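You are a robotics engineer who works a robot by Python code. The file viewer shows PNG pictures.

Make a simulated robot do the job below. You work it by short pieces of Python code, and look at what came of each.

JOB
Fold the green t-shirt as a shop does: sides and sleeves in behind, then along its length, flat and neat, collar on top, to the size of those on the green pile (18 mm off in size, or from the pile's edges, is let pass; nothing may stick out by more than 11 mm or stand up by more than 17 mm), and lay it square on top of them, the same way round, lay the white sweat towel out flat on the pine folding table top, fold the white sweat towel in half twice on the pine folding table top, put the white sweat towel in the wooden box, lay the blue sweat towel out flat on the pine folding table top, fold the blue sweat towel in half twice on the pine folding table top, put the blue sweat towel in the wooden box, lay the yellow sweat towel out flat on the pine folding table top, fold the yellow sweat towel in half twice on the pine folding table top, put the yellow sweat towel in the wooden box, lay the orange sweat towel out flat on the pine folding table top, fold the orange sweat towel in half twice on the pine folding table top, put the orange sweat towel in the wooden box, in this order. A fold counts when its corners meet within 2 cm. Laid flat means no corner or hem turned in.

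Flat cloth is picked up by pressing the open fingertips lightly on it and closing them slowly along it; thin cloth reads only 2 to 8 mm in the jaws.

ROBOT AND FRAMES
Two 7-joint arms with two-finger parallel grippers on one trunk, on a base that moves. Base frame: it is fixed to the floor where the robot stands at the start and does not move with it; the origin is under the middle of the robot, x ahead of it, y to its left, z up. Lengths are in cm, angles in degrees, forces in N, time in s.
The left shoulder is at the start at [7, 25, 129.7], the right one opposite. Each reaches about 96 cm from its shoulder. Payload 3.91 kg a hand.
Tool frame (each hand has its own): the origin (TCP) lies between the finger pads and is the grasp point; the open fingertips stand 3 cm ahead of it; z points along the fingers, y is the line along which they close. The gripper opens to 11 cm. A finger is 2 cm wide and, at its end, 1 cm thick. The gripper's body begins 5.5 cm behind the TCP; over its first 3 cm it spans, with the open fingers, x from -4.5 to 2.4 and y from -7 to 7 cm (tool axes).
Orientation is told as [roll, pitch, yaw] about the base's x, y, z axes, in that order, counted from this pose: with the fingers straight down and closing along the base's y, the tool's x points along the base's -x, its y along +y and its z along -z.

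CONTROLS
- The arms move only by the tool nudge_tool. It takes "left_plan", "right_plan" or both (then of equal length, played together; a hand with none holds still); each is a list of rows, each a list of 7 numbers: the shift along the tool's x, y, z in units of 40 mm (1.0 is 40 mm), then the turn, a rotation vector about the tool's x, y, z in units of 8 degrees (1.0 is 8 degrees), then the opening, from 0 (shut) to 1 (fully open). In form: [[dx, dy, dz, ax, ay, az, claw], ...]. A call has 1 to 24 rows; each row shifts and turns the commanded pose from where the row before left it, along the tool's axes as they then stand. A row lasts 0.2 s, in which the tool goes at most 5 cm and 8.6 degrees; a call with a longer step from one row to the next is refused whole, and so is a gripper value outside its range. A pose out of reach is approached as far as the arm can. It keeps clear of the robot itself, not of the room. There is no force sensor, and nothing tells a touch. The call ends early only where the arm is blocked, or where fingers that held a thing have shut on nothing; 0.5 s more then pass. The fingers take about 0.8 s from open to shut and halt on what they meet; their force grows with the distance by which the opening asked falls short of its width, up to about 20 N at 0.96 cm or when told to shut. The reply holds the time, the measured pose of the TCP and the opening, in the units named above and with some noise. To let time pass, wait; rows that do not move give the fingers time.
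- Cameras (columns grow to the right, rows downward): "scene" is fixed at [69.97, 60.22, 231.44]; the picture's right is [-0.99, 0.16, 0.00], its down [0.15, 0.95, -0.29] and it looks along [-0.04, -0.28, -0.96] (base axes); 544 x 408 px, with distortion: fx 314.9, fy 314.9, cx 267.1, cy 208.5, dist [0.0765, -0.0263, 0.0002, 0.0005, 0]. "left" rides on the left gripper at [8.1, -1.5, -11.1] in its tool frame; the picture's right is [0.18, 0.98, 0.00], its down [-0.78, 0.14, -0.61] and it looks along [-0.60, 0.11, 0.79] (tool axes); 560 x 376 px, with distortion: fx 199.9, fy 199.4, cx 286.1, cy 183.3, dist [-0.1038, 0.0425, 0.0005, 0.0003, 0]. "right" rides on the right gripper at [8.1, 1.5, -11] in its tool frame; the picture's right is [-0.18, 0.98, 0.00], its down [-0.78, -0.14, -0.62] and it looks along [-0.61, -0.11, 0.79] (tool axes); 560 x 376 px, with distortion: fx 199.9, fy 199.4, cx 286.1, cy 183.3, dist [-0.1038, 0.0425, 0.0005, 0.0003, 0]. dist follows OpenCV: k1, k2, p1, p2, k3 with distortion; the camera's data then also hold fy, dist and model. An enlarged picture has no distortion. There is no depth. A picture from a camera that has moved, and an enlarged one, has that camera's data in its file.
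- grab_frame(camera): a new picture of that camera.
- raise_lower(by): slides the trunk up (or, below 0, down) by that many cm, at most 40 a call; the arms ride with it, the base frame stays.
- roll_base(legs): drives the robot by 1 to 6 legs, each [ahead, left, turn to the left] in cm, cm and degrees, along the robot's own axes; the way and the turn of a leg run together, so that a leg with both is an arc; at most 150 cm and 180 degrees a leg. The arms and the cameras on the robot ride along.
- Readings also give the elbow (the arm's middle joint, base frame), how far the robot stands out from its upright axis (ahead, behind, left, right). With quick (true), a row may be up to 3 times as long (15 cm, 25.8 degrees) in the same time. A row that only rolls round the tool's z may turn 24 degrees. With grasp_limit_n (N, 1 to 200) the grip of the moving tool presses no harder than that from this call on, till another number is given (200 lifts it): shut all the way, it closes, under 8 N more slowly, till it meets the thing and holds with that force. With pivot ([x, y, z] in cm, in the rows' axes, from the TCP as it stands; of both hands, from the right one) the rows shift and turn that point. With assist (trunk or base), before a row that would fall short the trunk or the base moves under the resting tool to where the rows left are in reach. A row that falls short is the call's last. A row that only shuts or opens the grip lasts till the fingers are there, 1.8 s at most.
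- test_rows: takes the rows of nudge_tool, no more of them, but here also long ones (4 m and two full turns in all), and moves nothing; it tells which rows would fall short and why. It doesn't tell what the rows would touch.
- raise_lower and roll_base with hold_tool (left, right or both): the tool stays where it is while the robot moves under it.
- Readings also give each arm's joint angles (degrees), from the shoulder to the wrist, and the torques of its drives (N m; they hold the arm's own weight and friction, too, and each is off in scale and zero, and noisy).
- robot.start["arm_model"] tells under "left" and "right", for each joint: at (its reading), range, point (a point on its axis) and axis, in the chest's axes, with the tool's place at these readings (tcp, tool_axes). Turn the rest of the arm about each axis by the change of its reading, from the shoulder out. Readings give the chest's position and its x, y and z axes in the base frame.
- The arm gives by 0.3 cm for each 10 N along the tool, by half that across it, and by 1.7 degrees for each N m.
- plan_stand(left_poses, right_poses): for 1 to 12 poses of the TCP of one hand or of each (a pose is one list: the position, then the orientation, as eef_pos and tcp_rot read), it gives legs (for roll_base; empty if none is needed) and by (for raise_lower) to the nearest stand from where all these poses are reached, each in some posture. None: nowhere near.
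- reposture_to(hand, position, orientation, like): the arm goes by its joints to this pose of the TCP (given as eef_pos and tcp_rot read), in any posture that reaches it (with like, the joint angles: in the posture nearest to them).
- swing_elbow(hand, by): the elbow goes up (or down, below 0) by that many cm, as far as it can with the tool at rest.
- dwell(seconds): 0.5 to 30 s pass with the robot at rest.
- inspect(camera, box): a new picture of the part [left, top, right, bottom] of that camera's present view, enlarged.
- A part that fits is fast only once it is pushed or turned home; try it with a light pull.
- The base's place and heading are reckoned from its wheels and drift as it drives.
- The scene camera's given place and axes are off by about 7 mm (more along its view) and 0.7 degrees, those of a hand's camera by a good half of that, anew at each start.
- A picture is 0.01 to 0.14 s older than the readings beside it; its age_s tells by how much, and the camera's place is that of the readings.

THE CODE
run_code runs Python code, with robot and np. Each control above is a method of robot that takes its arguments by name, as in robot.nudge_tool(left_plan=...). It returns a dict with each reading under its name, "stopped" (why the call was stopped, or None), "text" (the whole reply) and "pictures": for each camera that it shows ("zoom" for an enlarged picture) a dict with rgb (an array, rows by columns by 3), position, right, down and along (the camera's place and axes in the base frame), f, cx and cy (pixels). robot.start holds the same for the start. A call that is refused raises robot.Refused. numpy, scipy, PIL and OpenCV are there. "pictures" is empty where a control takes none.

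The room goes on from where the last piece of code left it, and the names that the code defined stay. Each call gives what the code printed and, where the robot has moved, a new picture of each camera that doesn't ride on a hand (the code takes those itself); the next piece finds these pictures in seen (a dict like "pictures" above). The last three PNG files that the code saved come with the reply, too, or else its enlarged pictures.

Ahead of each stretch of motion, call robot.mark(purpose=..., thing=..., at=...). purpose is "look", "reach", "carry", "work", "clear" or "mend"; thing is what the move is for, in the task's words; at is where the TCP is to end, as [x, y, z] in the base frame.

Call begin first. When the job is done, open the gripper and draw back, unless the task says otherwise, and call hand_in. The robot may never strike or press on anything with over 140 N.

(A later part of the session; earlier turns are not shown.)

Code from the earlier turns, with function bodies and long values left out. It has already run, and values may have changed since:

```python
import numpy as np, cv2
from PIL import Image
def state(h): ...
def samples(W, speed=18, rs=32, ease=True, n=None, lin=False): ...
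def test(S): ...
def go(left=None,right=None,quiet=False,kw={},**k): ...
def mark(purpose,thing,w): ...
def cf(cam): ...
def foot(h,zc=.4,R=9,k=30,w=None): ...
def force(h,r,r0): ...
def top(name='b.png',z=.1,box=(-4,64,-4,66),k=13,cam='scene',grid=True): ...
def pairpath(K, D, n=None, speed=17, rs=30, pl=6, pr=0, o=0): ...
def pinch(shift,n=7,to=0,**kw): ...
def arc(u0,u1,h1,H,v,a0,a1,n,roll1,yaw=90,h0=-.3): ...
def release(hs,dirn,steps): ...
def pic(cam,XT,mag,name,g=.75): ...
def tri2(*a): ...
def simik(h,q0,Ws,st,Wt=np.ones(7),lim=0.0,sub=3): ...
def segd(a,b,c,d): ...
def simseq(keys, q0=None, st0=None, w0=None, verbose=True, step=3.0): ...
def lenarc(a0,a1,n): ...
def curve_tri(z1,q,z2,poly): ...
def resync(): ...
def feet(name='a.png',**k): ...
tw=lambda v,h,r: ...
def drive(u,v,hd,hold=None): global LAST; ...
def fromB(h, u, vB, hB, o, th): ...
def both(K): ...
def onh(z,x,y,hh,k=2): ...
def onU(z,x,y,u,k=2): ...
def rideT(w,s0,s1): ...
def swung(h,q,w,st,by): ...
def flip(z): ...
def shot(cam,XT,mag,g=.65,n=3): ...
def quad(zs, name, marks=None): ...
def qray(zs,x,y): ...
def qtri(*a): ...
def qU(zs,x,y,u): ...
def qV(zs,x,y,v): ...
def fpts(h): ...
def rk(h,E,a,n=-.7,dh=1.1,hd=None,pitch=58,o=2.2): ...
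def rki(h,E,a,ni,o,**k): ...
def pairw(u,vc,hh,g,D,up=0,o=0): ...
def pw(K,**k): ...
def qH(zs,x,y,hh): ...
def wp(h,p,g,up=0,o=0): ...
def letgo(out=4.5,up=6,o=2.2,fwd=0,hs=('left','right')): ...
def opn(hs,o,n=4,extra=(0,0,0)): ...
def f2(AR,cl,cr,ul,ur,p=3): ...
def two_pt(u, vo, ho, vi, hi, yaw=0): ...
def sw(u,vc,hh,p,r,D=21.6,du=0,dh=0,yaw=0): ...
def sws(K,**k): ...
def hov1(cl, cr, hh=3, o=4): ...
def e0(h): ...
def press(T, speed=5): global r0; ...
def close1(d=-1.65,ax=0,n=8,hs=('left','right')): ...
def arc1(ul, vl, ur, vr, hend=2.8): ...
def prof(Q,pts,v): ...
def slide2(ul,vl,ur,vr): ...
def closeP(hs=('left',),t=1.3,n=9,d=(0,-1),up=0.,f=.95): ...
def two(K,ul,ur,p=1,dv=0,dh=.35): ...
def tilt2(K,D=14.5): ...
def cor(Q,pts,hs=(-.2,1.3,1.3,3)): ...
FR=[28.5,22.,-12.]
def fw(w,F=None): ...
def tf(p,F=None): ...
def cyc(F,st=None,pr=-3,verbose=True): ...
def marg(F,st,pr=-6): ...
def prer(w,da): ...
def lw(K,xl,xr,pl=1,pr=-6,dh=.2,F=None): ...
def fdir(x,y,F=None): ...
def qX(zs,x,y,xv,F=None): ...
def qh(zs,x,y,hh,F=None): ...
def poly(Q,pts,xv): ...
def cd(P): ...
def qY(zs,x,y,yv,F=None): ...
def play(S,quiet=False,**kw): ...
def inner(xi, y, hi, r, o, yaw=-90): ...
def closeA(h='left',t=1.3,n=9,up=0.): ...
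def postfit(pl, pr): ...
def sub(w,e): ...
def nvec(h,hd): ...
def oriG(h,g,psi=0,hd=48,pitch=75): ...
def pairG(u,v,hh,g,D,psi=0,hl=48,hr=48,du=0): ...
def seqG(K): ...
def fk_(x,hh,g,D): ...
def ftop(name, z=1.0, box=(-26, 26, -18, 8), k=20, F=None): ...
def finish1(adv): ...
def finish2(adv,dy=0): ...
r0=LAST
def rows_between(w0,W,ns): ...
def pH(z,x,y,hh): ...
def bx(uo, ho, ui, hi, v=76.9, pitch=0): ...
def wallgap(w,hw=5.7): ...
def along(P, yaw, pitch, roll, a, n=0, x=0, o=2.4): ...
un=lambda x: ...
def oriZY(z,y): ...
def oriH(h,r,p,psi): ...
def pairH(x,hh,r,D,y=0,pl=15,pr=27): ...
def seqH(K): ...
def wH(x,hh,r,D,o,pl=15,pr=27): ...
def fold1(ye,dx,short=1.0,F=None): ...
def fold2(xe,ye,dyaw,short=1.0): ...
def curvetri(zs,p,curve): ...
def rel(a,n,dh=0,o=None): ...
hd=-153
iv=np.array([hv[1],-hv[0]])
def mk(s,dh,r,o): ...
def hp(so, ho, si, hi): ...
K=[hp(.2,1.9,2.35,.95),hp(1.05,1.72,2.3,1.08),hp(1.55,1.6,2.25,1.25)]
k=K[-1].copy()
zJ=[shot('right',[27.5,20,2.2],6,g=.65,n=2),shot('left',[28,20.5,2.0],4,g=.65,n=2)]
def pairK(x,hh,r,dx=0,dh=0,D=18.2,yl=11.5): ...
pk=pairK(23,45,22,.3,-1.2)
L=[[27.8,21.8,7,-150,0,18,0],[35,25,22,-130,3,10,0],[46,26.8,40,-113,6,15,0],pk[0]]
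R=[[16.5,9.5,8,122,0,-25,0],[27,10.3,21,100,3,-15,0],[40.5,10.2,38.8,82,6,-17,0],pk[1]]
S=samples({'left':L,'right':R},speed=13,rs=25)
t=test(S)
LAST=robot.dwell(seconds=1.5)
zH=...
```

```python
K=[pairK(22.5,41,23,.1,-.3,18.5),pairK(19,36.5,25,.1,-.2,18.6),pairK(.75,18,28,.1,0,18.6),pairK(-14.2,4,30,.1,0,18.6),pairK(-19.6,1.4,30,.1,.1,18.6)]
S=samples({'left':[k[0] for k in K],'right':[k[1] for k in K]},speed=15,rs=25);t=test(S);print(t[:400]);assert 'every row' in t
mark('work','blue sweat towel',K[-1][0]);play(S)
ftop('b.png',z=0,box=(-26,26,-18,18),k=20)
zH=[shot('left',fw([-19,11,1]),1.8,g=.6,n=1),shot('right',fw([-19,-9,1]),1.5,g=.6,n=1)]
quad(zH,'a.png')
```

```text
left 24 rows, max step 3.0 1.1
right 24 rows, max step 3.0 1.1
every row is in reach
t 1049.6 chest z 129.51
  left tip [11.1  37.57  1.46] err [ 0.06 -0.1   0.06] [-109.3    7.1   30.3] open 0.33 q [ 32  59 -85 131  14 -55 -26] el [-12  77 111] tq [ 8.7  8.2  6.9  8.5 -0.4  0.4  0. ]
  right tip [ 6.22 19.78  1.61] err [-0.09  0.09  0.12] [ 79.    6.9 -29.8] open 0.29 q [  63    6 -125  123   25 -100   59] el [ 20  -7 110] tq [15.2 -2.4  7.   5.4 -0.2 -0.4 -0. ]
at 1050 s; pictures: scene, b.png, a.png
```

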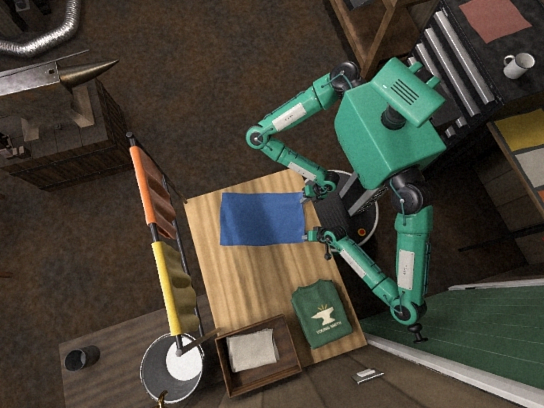

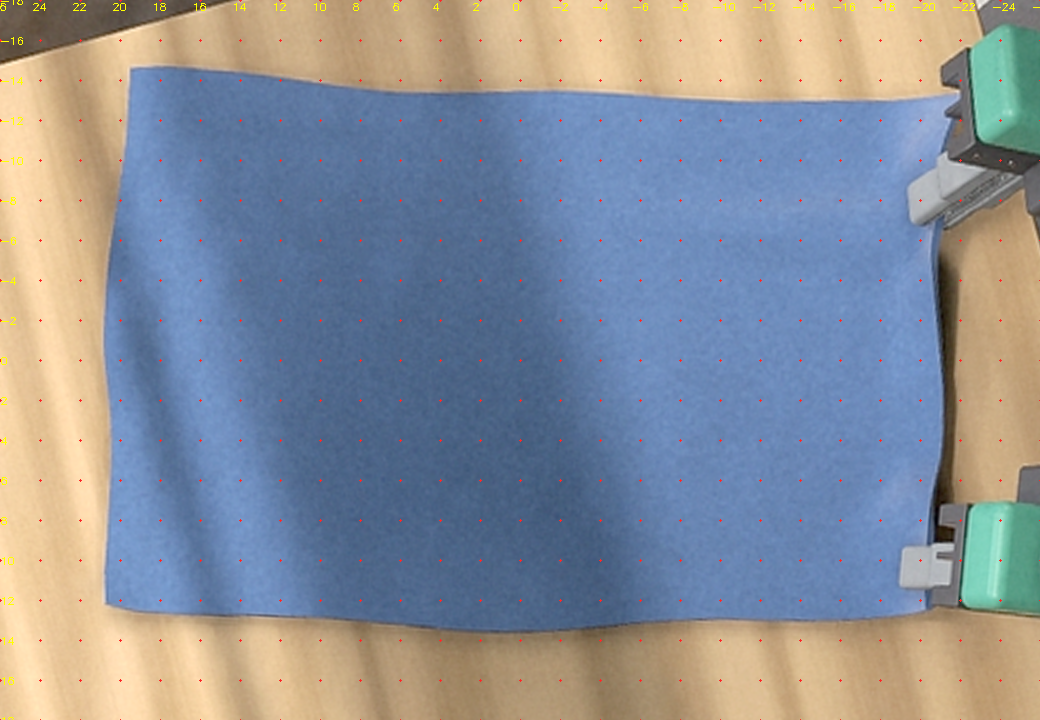

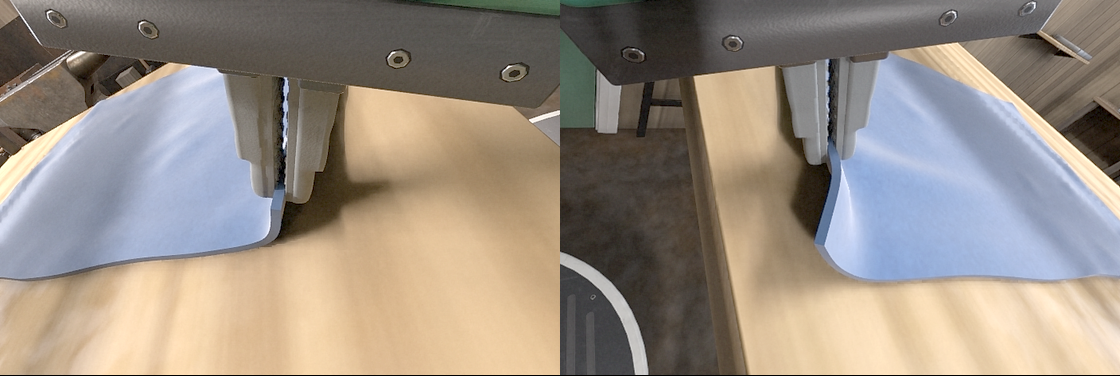

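```python
def wK(x,hh,r,o):
    l,r_=pairK(x,hh,r,.1,.1,18.6);l[6]=r_[6]=o;return l,r_
K=[wK(-20.0,1.4,29,1.4),wK(-20.7,1.7,24,3.2),wK(-20.6,2.6,21,3.6),wK(-19,6.5,18,4)]
S={'left':rows_between(state('left'),[k[0] for k in K],[2,3,2,3]),'right':rows_between(state('right'),[k[1] for k in K],[2,3,2,3])}
mark('clear','blue sweat towel',K[-1][0]);t=test(S);print(t[:400]);assert 'every row' in t;play(S,quiet=True)
L=[fw([-18.6,13,8,-60,6,8,4]),fw([-18.2,12.5,7,-25,4,2,4]),fw([-17.8,11.7,3.5,0,2,-3,4])]
R=[fw([-8,-4,10,62,7,-10,4]),fw([8,4,9,28,6,-5,4]),fw([17.8,10.9,3.6,0,6,-3,4])]
S=samples({'left':L,'right':R},speed=16,rs=31);t=test(S);print(t[:400]);assert 'every row' in t
mark('reach','blue sweat towel',L[-1]);play(S)
ftop('b.png',z=0,box=(-26,26,-18,18),k=20)
feet('a.png',zc=0)
```

```text
left 10 rows, max step 1.4 1.7
right 10 rows, max step 1.4 1.7
every row is in reach
left 19 rows, max step 0.9 6.0
right 19 rows, max step 3.3 5.9
every row is in reach
t 1056.9 chest z 129.51
  left tip [12.85 37.36  3.57] err [ 0.01 -0.04  0.07] [-15.4   2.2  -3.1] open 3.92 q [ 34  45 -67 124  49 -89  48] el [ -6  71 106] tq [11.6  6.1  7.7  8.2 -0.1  0.2  0.1]
  right tip [46.9  27.42  3.51] err [-0.09  0.01 -0.09] [-15.    5.6  -3.3] open 3.87 q [ 68  -7 -85  37  64 -78  67] el [ 20   3 115] tq [26.4 -3.2  5.8  3.  -0.  -0.   0. ]
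at 1057 s; pictures: scene, b.png, a.png
```

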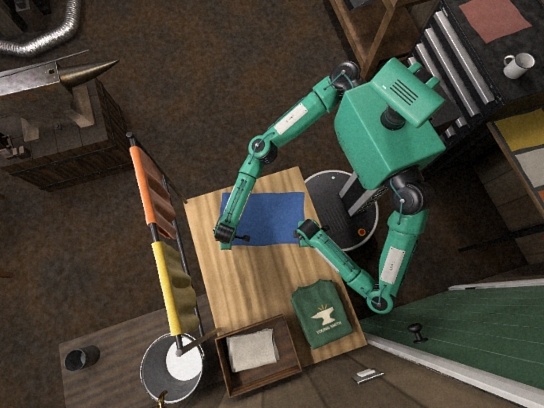

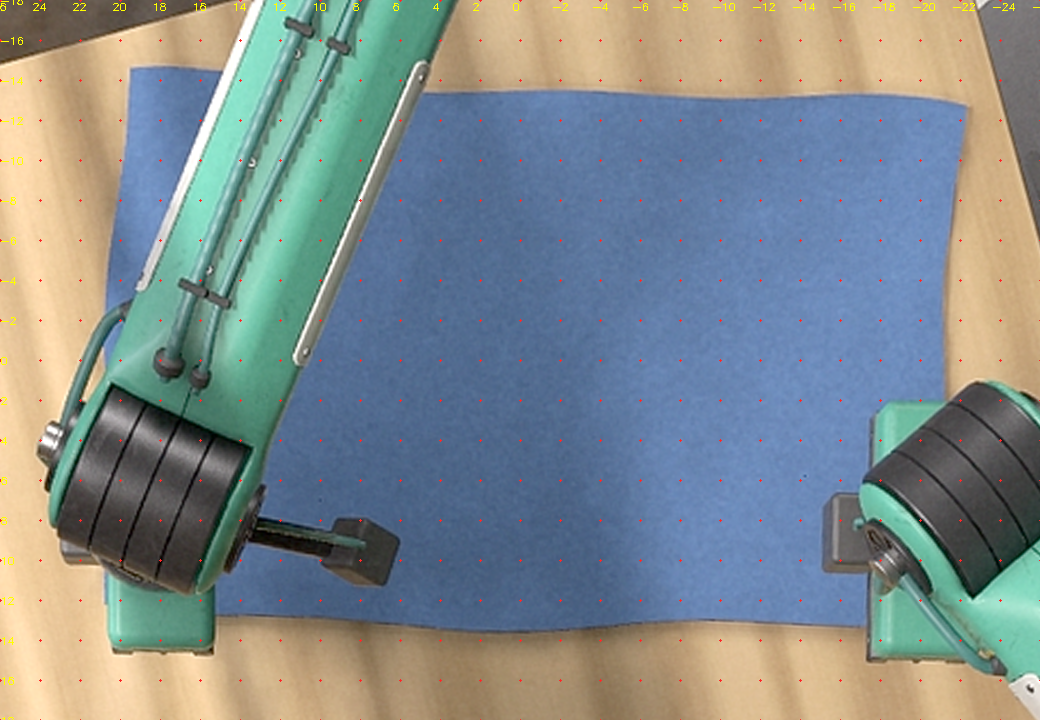

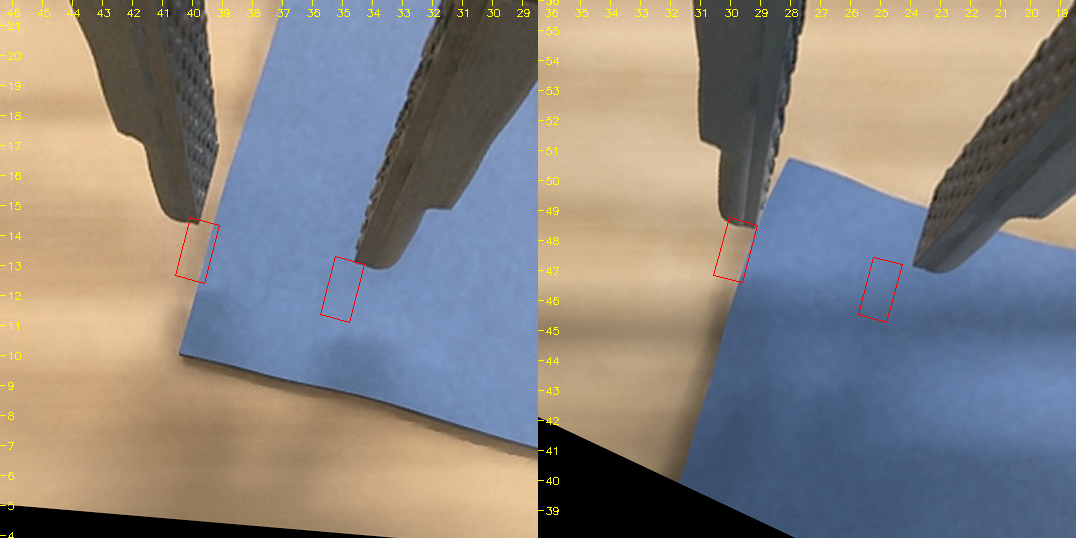

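```python
mark('work','blue sweat towel',fw([-19.5,-9.1,1.5,0,2,36,0]))
press({'left':fw([-17.9,12.08,-.24,0,2,-3,4]),'right':fw([17.85,11.2,-.28,0,7,-3,4])})
closeP(('left','right'),t=.35,n=9,d=fdir(0,-1),up=.1,f=.92)
zs=[shot('left',fw([-18.5,10,1]),2.8,g=.7,n=1),shot('right',fw([18,9.5,1]),2.8,g=.8,n=1)]
Q=quad(zs,'b.png');print([tf(state(h)) for h in('left','right')])
```

```text
{'left': (6.4, [12.9, 37.76, -0.14]), 'right': (1.2, [47.17, 27.72, -0.37])}
{'left': (0.44, 3.2), 'right': (0.46, 0.8)}
[array([-17.92,  10.44,  -0.34]), array([17.94,  9.54, -0.22])]
at 1062 s; pictures: scene, b.png
```

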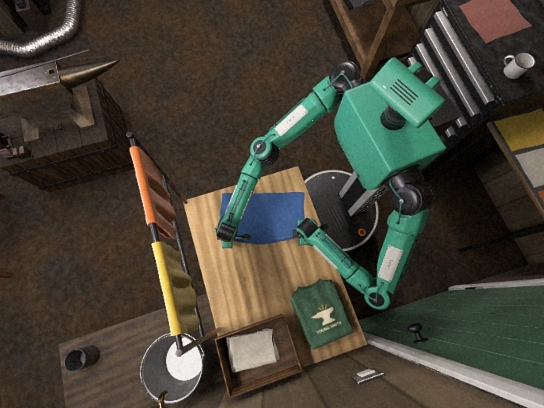

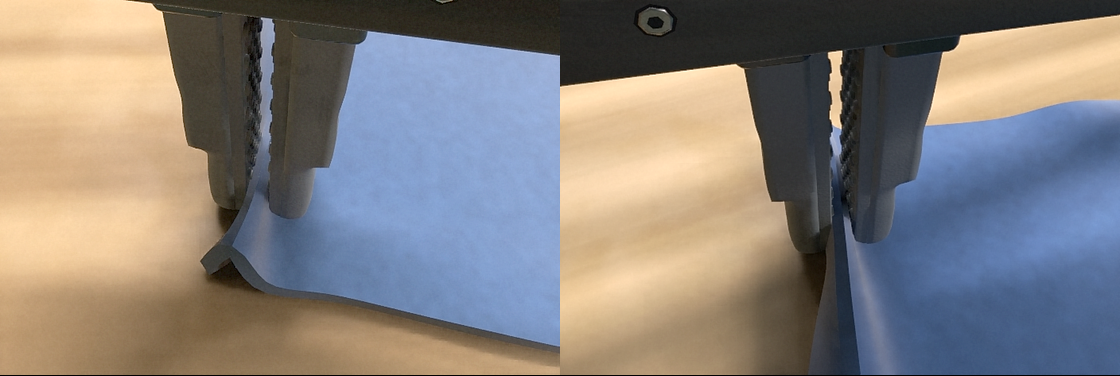

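```python
YE={'left':-9.1,'right':-10.5}
W=fold1(YE,{'left':-1.7,'right':-1.9})
S=samples(W,speed=10,rs=20);t=test(S);assert 'every row' in t,t
play(S,quiet=True)
ftop('a.png',z=.7)
zs=[shot('left',fw([-23,-7,1]),2.2,g=.7,n=1),shot('right',fw([16,-7,1]),1.8,g=.8,n=1)];Q=quad(zs,'b.png')
```

```text
left 16 rows, max step 2.2 4.2
right 16 rows, max step 2.2 4.2
at 1066 s; pictures: scene, a.png, b.png
```

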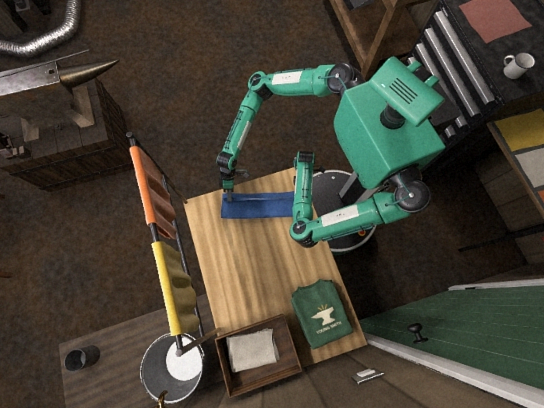

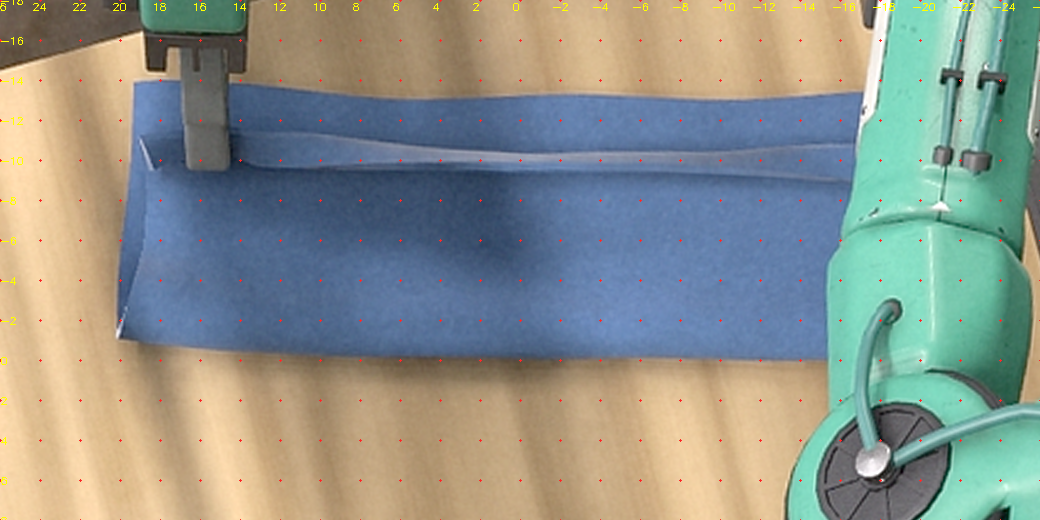

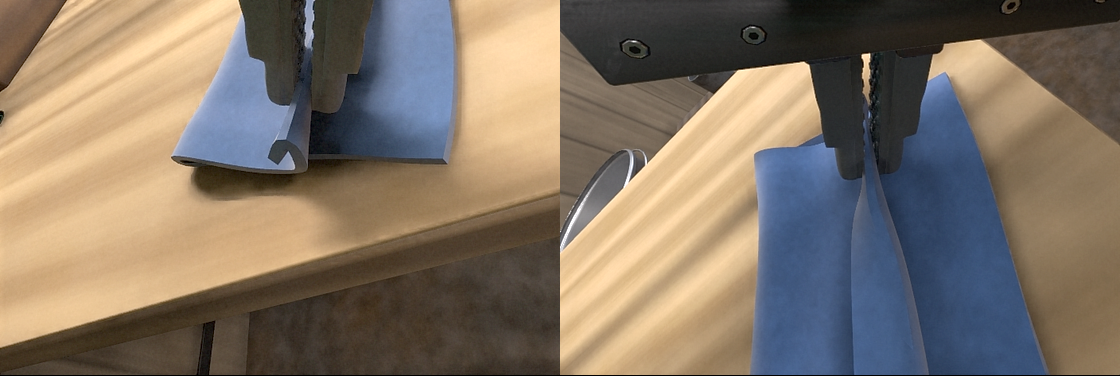

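```python
ap=qh(Q,171,158,.7);bc=qh(Q,446,162,-.3);adv=2*(ap[1]-(bc[1]+26.6/2-.5));print('near',ap,bc,'advance',adv)
adv=float(np.clip(adv-.7,.6,1.4));print(adv)
finish1({'left':adv,'right':1.0})
R=[fw([18,-10,7,55,2,10,3.5]),fw([18.6,-7.8,3,88,1,8,3.8])]
mark('reach','blue sweat towel',R[-1]);go(right=R,speed=8,rs=30)
ftop('a.png',z=.3)
zs=[shot('left',fw([-22.3,-8,1]),2.4,g=.7,n=2),shot('right',fw([20,-9,1]),1.8,g=.8,n=2),shot('left',fw([-22.3,-12.5,.5]),6,g=.7,n=2),shot('right',fw([19.7,-14,.5]),4.5,g=.8,n=2)];Q=quad(zs,'b.png')
```

```text
near [-21.56   0.71   0.7 ] [-22.21 -12.81  -0.3 ] advance 1.4399999999999995
0.7399999999999995
t 1075.2 chest z 129.51
  left tip [ 4.63 14.33  8.29] err [-0.1   0.01  0.02] [-15.2   1.9  15.3] open 3.06 q [  71   -2 -109  115   66  -98  102] el [ 17  42 116] tq [14.8 -2.9  9.6  5.  -0.1 -0.2  0.1]
  right tip [42.85  9.22  2.94] err [-0.07  0.05 -0.06] [72.7  1.   8.6] open 3.87 q [ 66  22 -85  64  80 -80 -26] el [ 20 -18 115] tq [25.4  1.1  9.2  2.6  0.2  0.1  0. ]
at 1075 s; pictures: scene, a.png, b.png
```

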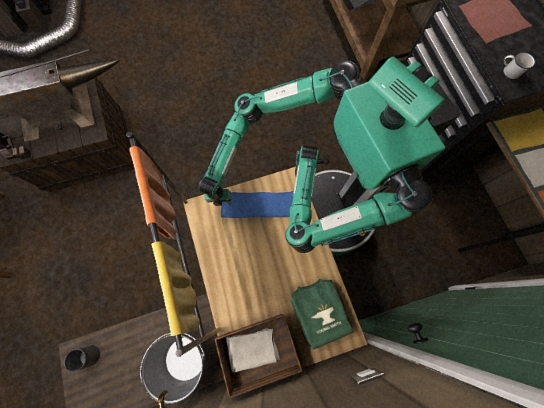

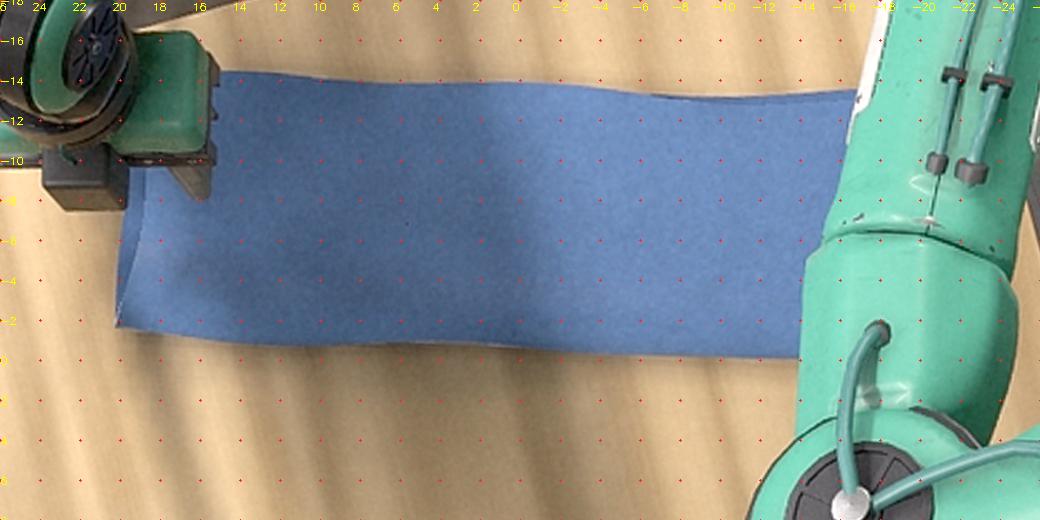

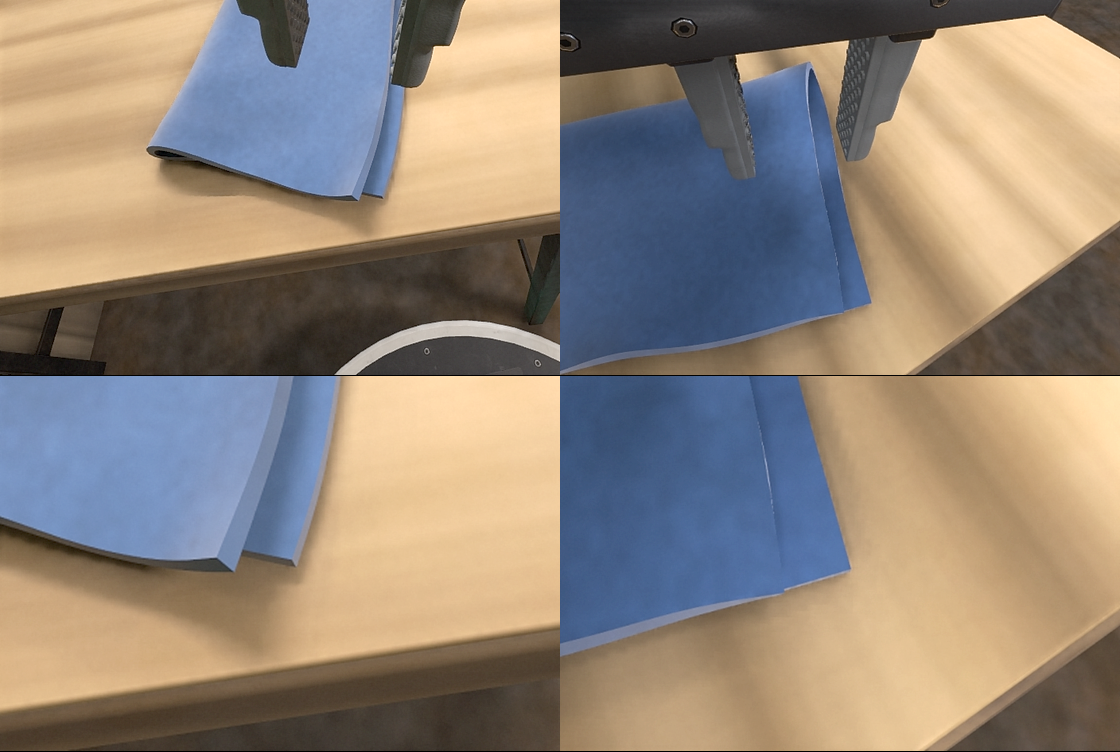

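```python
print('near: bottom',qh(Q,296,563,-.2),'top',qh(Q,227,565,.4),qh(Q,227,565,.9),'nose',qh(Q,147,150,1.0),'hem mid',qh(Q,265,180,.4))
print('far: bottom',qh(Q,851,570,-.2),'top',qh(Q,783,592,.3),'nose end',qh(Q,810,62,1.2),qh(Q,810,62,1.8),'hem mid bottom',qh(Q,843,190,-.2),qh(Q,838,160,-.2),'top',qh(Q,824,190,.5))
Image.fromarray(foot('right',zc=-.2,R=9)).save('a.png')
```

```text
near: bottom [-22.25 -12.77  -0.2 ] top [-22.6  -11.64   0.4 ] [-22.74 -11.78   0.9 ] nose [-21.74   0.23   1.  ] hem mid [-22.34  -6.92   0.4 ]
far: bottom [ 19.97 -14.23  -0.2 ] top [ 18.71 -14.31   0.3 ] nose end [20.75 -0.84  1.2 ] [20.68 -1.42  1.8 ] hem mid bottom [20.33 -9.09 -0.2 ] [20.57 -7.36 -0.2 ] top [19.35 -9.1   0.5 ]
at 1075 s; pictures: a.png
```

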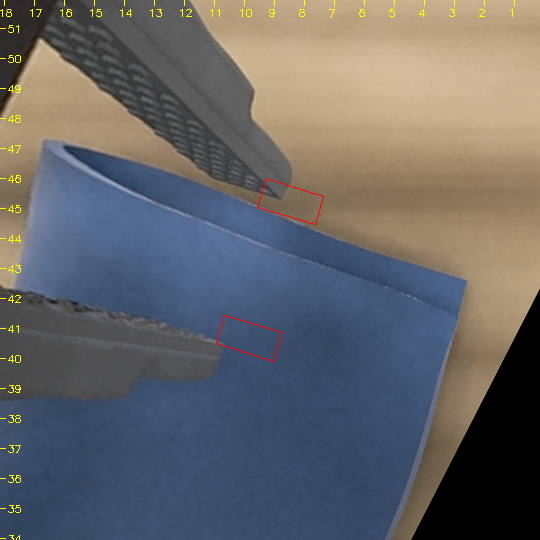

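```python
def closeQ(h,d,dh=.62,rmax=14,t=.7,n=10,up=.1,f=.94):
    w=state(h);sg=np.sign(w[5]);rows=[]
    for s in np.arange(1,n+1)/n:
        x=w.copy();o=w[6]*(1-s);k=min(1,(w[6]-o)/(w[6]-t));x[:2]+=np.array(d)*(w[6]-t)/2*f*k;x[6]=o
        x[5]=sg*min(rmax,max(abs(w[5]),np.degrees(np.arcsin(min(1,dh/(o+.6))))));x[2]+=up*k*k;rows.append(x)
    play({h:np.array(rows)},quiet=True);print(h,LAST[h+'_opening'],round(float(force(h,LAST,r0)),1))
mark('work','blue sweat towel',fw([-19.4,-6.8,2,80,1,-33,0]))
press({'right':fw([18.9,-7.8,-.3,86,1,8,3.8])})
closeQ('right',fdir(-1,.07))
zs=[shot('right',fw([18,-10,1]),2.2,g=.8,n=1),shot('right',fw([18,-9,.5]),4.5,g=.8,n=1)];print(tf(state('right')));Q=quad(zs,'b.png')
```

```text
{'right': (4.2, [43.1, 9.12, -0.23])}
right 0.75 4.8
[17.52 -7.73 -0.27]
at 1084 s; pictures: scene, b.png
```

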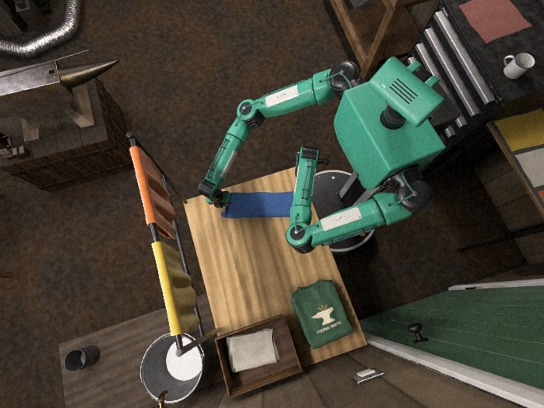

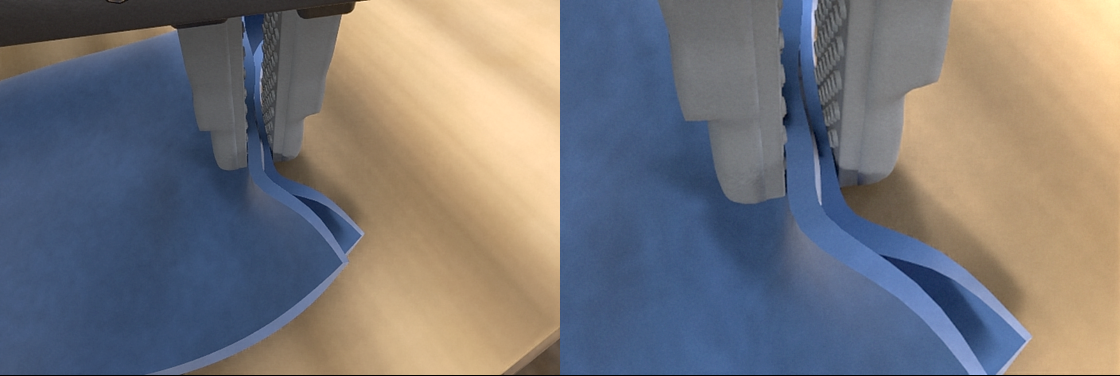

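```python
W=fold2(-19.2,-6.8,-6);W['right'][0][5]=10;W['right'][1][5]=3
S=samples(W,speed=11,rs=30);t=test(S);assert 'every row' in t,t
play(S)
zs=[shot('right',fw([-18,-10,2]),1.5,g=.8,n=1),shot('left',fw([-14,-3,2]),2,g=.8,n=1)];Q=quad(zs,'b.png');ftop('a.png',z=1.2,box=(-26,4,-18,4),k=30)
```

```text
left 25 rows, max step 2.4 6.8
right 25 rows, max step 2.5 3.0
t 1091.0 chest z 129.5
  left tip [12.21 35.75 11.08] err [ 0.02 -0.07  0.08] [-105.4   14.     9.9] open 3.96 q [  91   50 -125  133   61  -49  -19] el [  3  74 129] tq [13.9  0.2  7.9  4.2 -0.1  0.3 -0. ]
  right tip [ 7.5  19.73  2.82] err [-0.13  0.09  0.23] [ 64.7   0.7 -32.5] open 0.62 q [  64    1 -120  117   39 -108   68] el [ 19  -3 111] tq [15.2 -3.3  8.   4.8 -0.1 -0.5  0.1]
at 1091 s; pictures: scene, b.png, a.png
```

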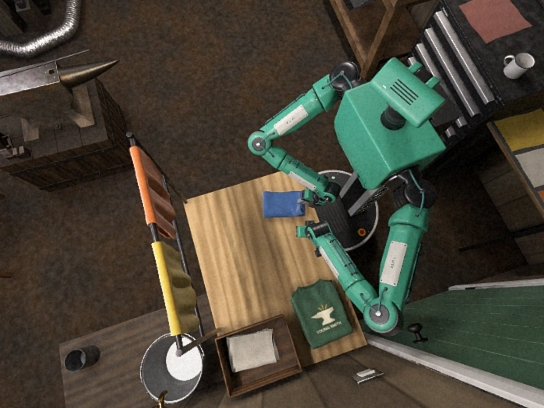

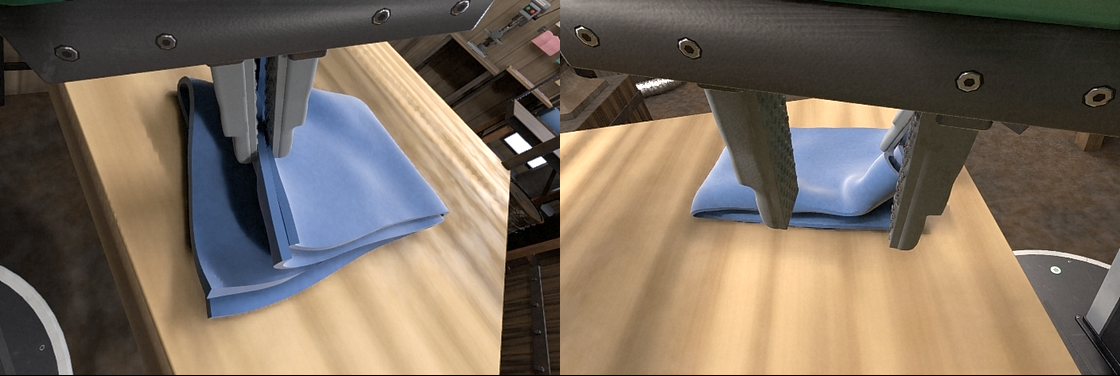

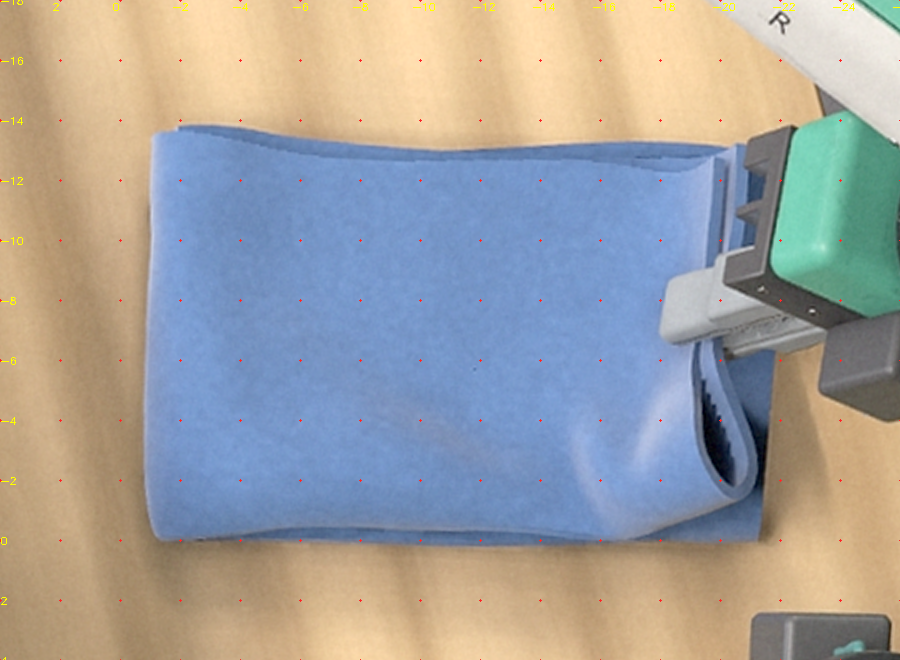

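```python
def finish2(adv,dy=0):
    a=tf(state('right'));yw=state('right')[3]-FR[2]
    go(right=[fw([a[0]-adv,a[1]+dy,2.05,yw,1,-31,0])],speed=3,quiet=True);play(opn(('right',),3.4),quiet=True)
    a=tf(state('right'))
    R=[fw([a[0]-d,a[1]-e,a[2]+dh,y,1,-r,o]) for d,e,dh,y,r,o in((.8,0,0,yw,30,3.3),(3.0,0,-.2,yw+1,26,2.9),(5.0,0,0,yw+3,21,2.7),(5.5,.5,2.5,yw+5,17,2.7),(3.5,2.5,6.3,yw+8,13,2.9))]
    S=samples({'right':R},speed=7,rs=20);t=test(S);print(t[:400]);assert 'every row' in t;play(S,quiet=True)
mark('clear','blue sweat towel',fw([-23,-9.5,8.5,88,1,-13,3]))
finish2(1.2,-.45)
zs=[shot('right',fw([-18,-8,1]),1.5,g=.8,n=2),shot('right',fw([-22.3,-13,1]),5,g=.8,n=2),shot('left',fw([-19,-3,1.5]),3,g=.8,n=2)];Q=quad(zs,'b.png');ftop('a.png',z=1.2,box=(-26,4,-18,4),k=30)
```

```text
right 12 rows, max step 1.6 3.7
every row is in reach
at 1096 s; pictures: scene, b.png, a.png
```

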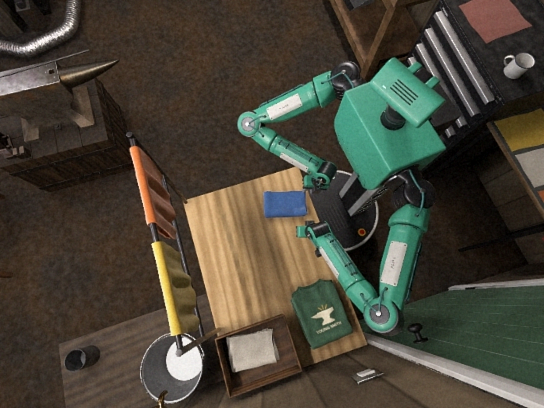

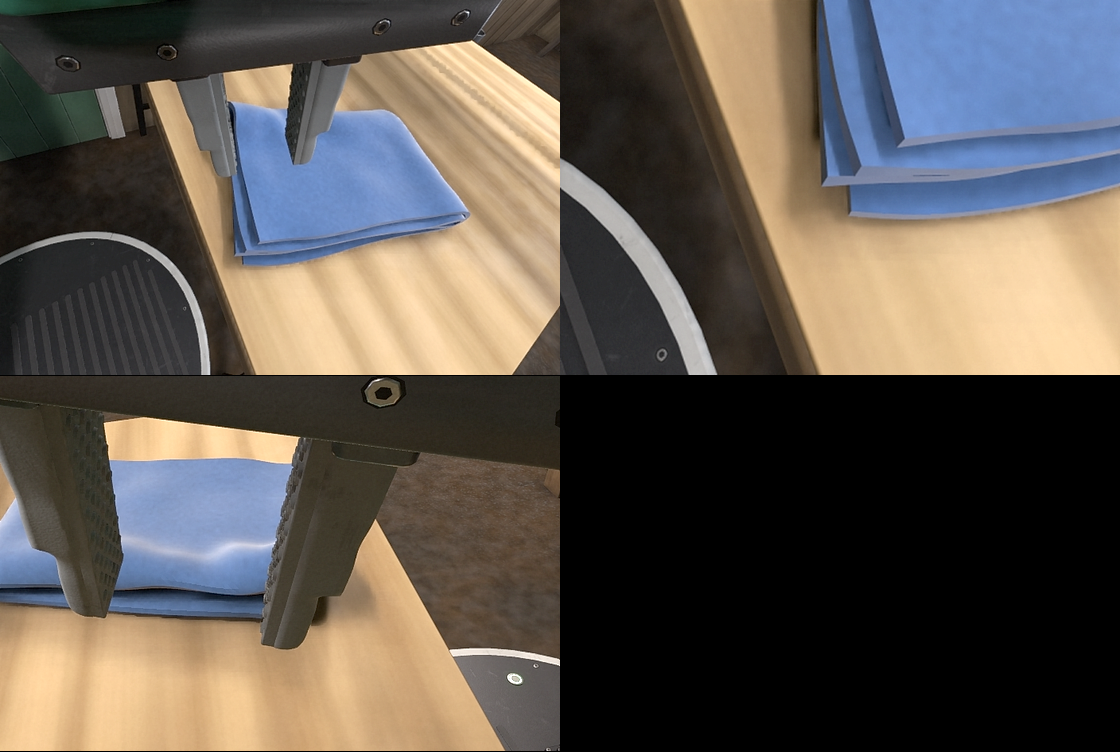

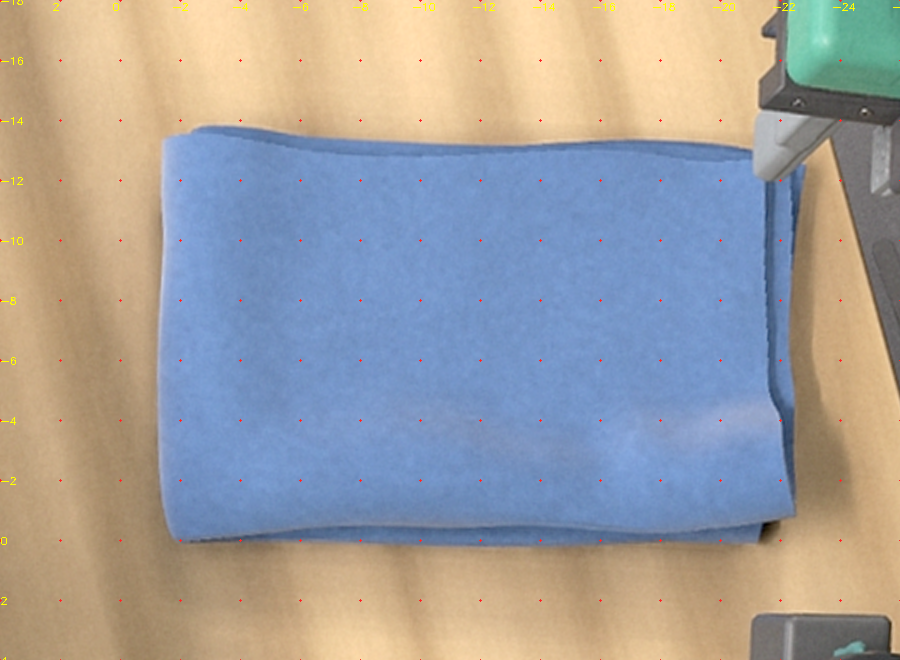

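```python
cd([qh(Q,849,215,-.2),qh(Q,822,184,.3),qh(Q,859,168,.7),qh(Q,900,142,1.2)])
R=[fw([-21,-10.5,9,90,2,-12,3]),[9,9,11.5,76,8,-8,3],[15,3,12.5,76,15,-5,3.2],[22,-2,15,77,30,-1,3.4],[29,-4,18,76,47,0,3.8]]
L=[fw([-18,9.5,11,-90,14,10,4]),fw([-18.4,7,10.5,-90,12,10,4.2]),fw([-19.2,2,9,-90,7,10,4.6]),fw([-20.2,-3.6,6,-90,2,11,5]),inner(-18,-6.2,3.4,11,5.2)]
S=samples({'left':L,'right':R},speed=11,rs=25);t=test(S);print(t[:500]);assert 'every row' in t
mark('reach','blue sweat towel',inner(-22.6,-6.3,1,21,0));play(S)
Image.fromarray(foot('left',zc=.5,R=9)).save('a.png');Q=quad([shot('left',fw([-21,-7,1]),1.9,g=.8,n=2),shot('right',fw([-20,-10,1]),6,g=.8,n=2)],'b.png')
```

```text
[[-21.94, -13.56, -0.2], [-22.53, -12.92, 0.3], [-21.72, -12.83, 0.7], [-20.8, -12.56, 1.2]]
max horizontal 1.77
left 19 rows, max step 1.8 1.5
right 19 rows, max step 2.4 4.6
every row is in reach
t 1101.4 chest z 129.5
  left tip [ 5.28 20.94  2.9 ] err [0.02 0.04 0.05] [-105.4    0.1   11. ] open 5.17 q [  73   14 -122  127   42  -76   15] el [ 16  54 117] tq [14.5 -0.7  8.1  6.2 -0.3  0.1  0.1]
  right tip [28.89 -3.93 18.08] err [-0.1   0.06  0.07] [75.4 47.1  0.7] open 3.74 q [  81   74 -105  115  117  -32  -54] el [  0 -44 127] tq [14.   2.8 10.   1.9  0.3  0.4  0.1]
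at 1101 s; pictures: scene, a.png, b.png
```

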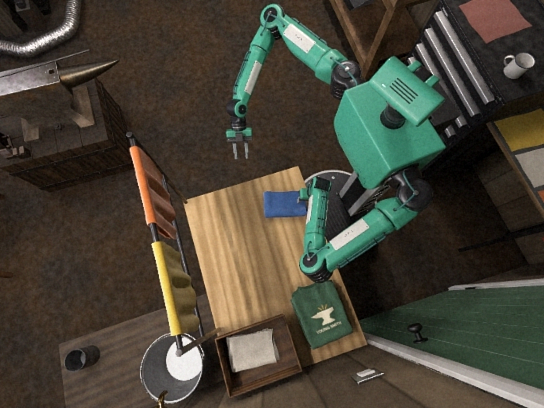

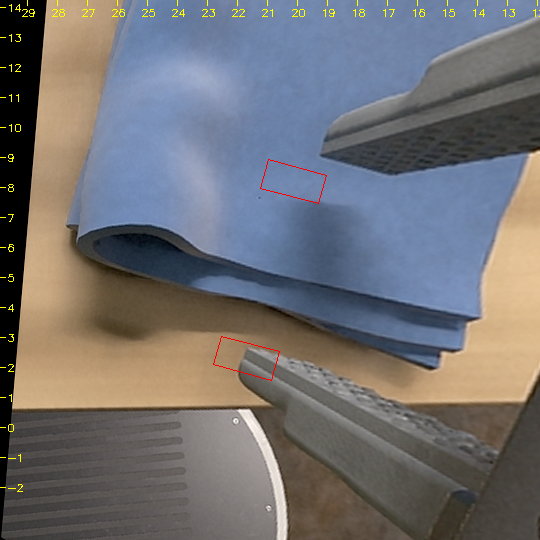

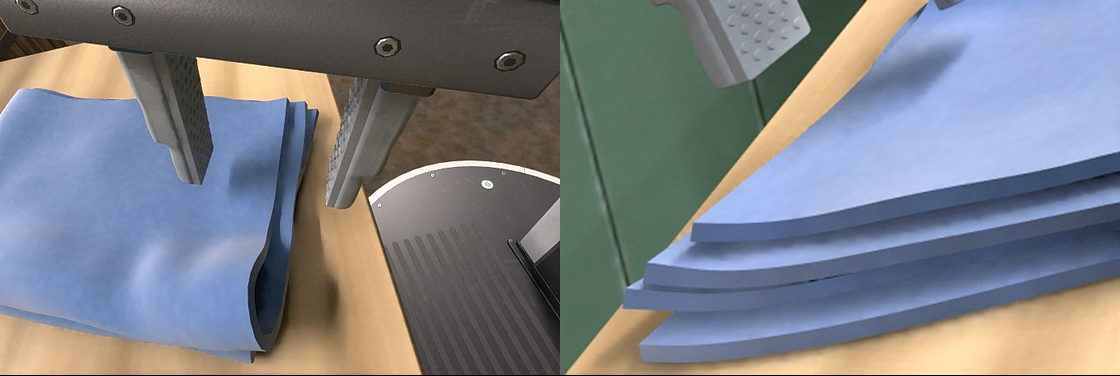

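```python
r0=LAST
go(left=[inner(-17.8,-6.3,1.6,11,5.2),inner(-17.8,-6.3,.98,11,5.2)],speed=4,quiet=True);f=force('left',LAST,r0)
go(left=[inner(-22.8,-6.3,.98,11,5.2)],speed=5,quiet=True);print(f,force('left',LAST,r0))
zs=[shot('left',fw([-24,-7,1]),1.9,g=.8,n=2),shot('right',fw([-25,-10,1]),6,g=.8,n=3)]
Q=quad(zs,'b.png');Image.fromarray(foot('left',zc=.3,R=8,k=32)).save('a.png')
```

```text
-0.20173973820290497 3.401994022067516
at 1105 s; pictures: scene, b.png, a.png
```

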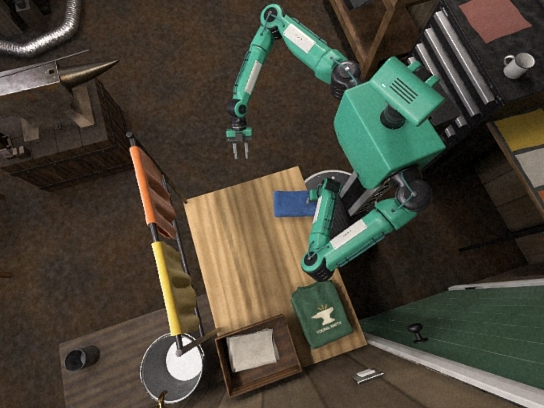

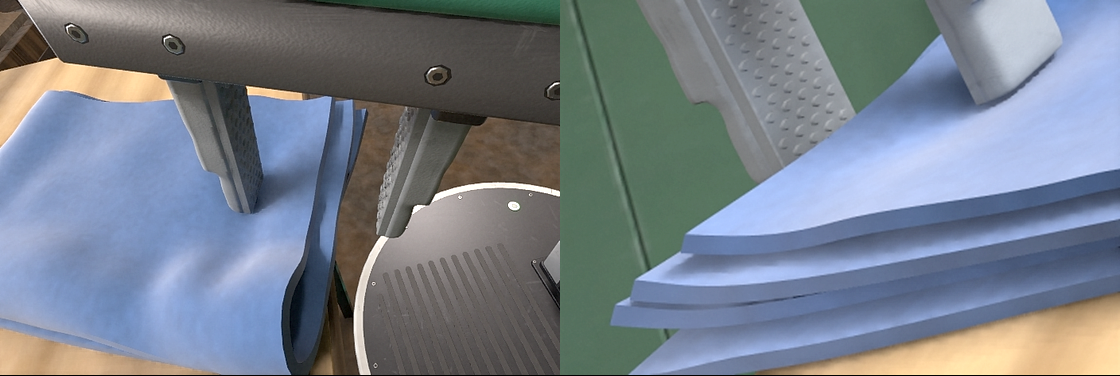

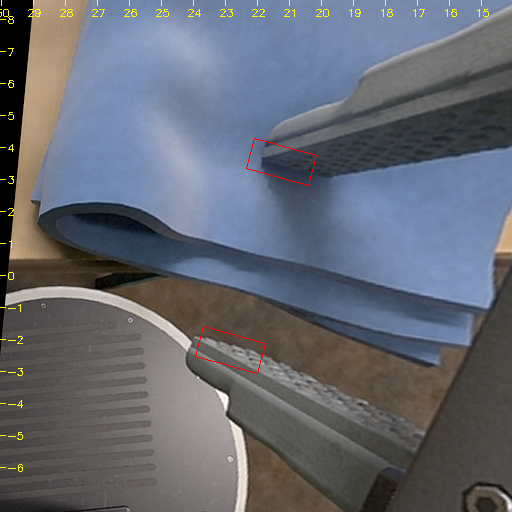

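```python
S=samples({'left':[inner(-23.2,-6.3,.98,22,5.2)]},speed=4,rs=10);t=test(S);print(t[:300]);assert 'every row' in t
play(S,quiet=True)
closeA(up=.05)
zs=[shot('left',[1.5,21.8,1.2],3.0),shot('right',[1.5,20,1.5],5)]
quad(zs,'a.png');print(state('left'))
```

```text
left 9 rows, max step 0.2 1.8
every row is in reach
0.86 4.7
[   2.11   21.65    0.67 -105.     -0.     22.      0.  ]
at 1109 s; pictures: scene, a.png
```

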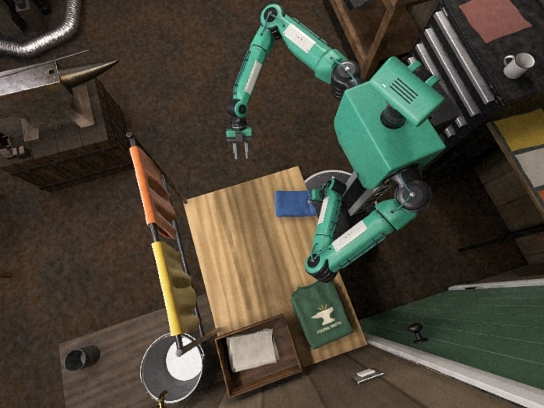

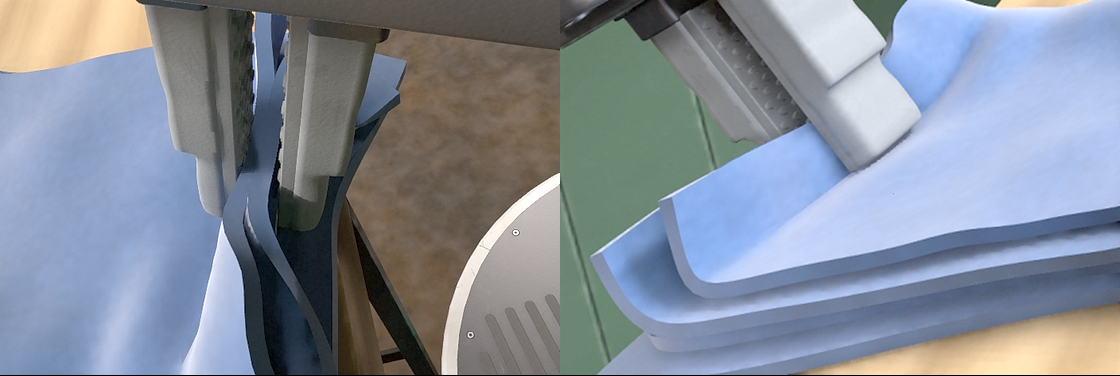

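```python
mark('mend','blue sweat towel',inner(-22.9,-6.3,.98,22,6.3))
K=[inner(-23.2,-6.3,1.1,21,3),inner(-23.2,-6.3,1.3,17,6.0),inner(-22.8,-6.3,2.0,13,6.3),inner(-21.9,-6.3,1.9,12,6.3),inner(-21.9,-6.3,.98,12,6.3),inner(-22.9,-6.3,.98,14,6.3)]
w=state('left');w[6]=.9
S={'left':rows_between(w,K,[3,3,2,2,3,3])};t=test(S);print(t[:300]);assert 'every row' in t
play(S,quiet=True)
zs=[shot('left',fw([-24,-7,1]),1.9,g=.8,n=2),shot('right',fw([-26,-10,1]),6,g=.8,n=3)]
Q=quad(zs,'b.png');Image.fromarray(foot('left',zc=.3,R=8,k=32)).save('a.png')
for r in (22,25,28): print(r,test(samples({'left':[inner(-22.9,-6.3,.98,r,6.3)]},speed=4,rs=10))[-120:])
```

```text
left 16 rows, max step 0.5 2.0
every row is in reach
left 7 rows, max step 0.1 1.9
22 every row is in reach
left 9 rows, max step 0.1 1.8
25 every row is in reach
left 10 rows, max step 0.2 1.9
28 every row is in reach
at 1113 s; pictures: scene, b.png, a.png
```

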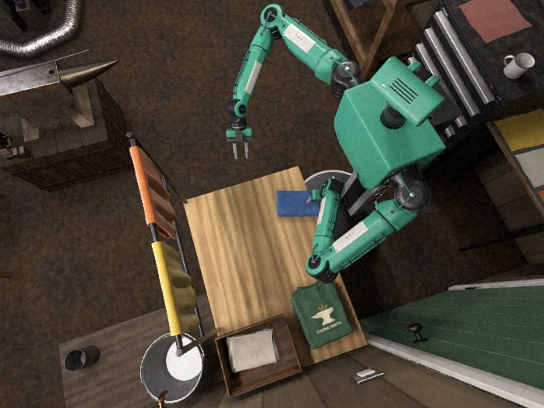

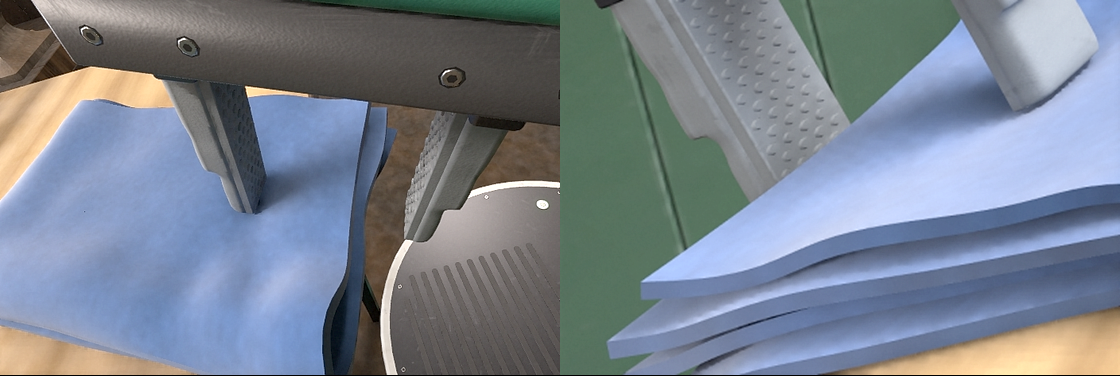

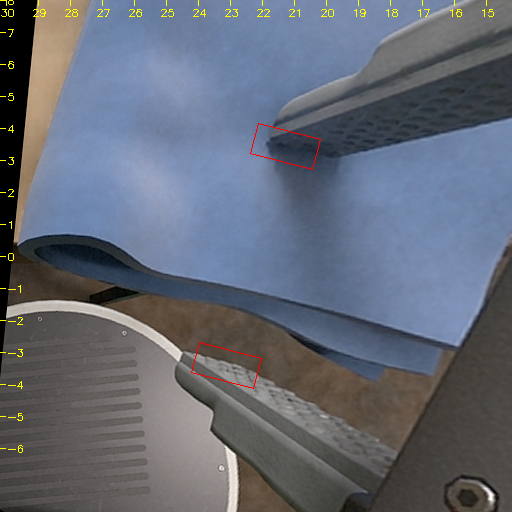

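```python
def closeG(x,y,o0,r1=24,r2=27,h=.98):
    K=[inner(x,y,h,r1,o0),inner(x,y,h,r1,2.7),inner(x,y,h+.05,r2,1.3)];k=list(K[-1]);k[6]=0;K.append(k)
    S={'left':rows_between(state('left'),K,[5,7,4,2])};t=test(S);assert 'every row' in t,t
    play(S,quiet=True);print(LAST['left_opening'],round(float(force('left',LAST,r0)),1),state('left').round(2))
closeG(-22.9,-6.3,6.3)
zs=[shot('left',[1.5,21.8,1.8],2.6),shot('right',[1.0,20,1.5],5)]
quad(zs,'a.png')
```

```text
left 18 rows, max step 0.3 2.0
1.1 1.6 [   2.43   21.56    0.6  -105.     -0.     27.      0.  ]
at 1118 s; pictures: scene, a.png
```

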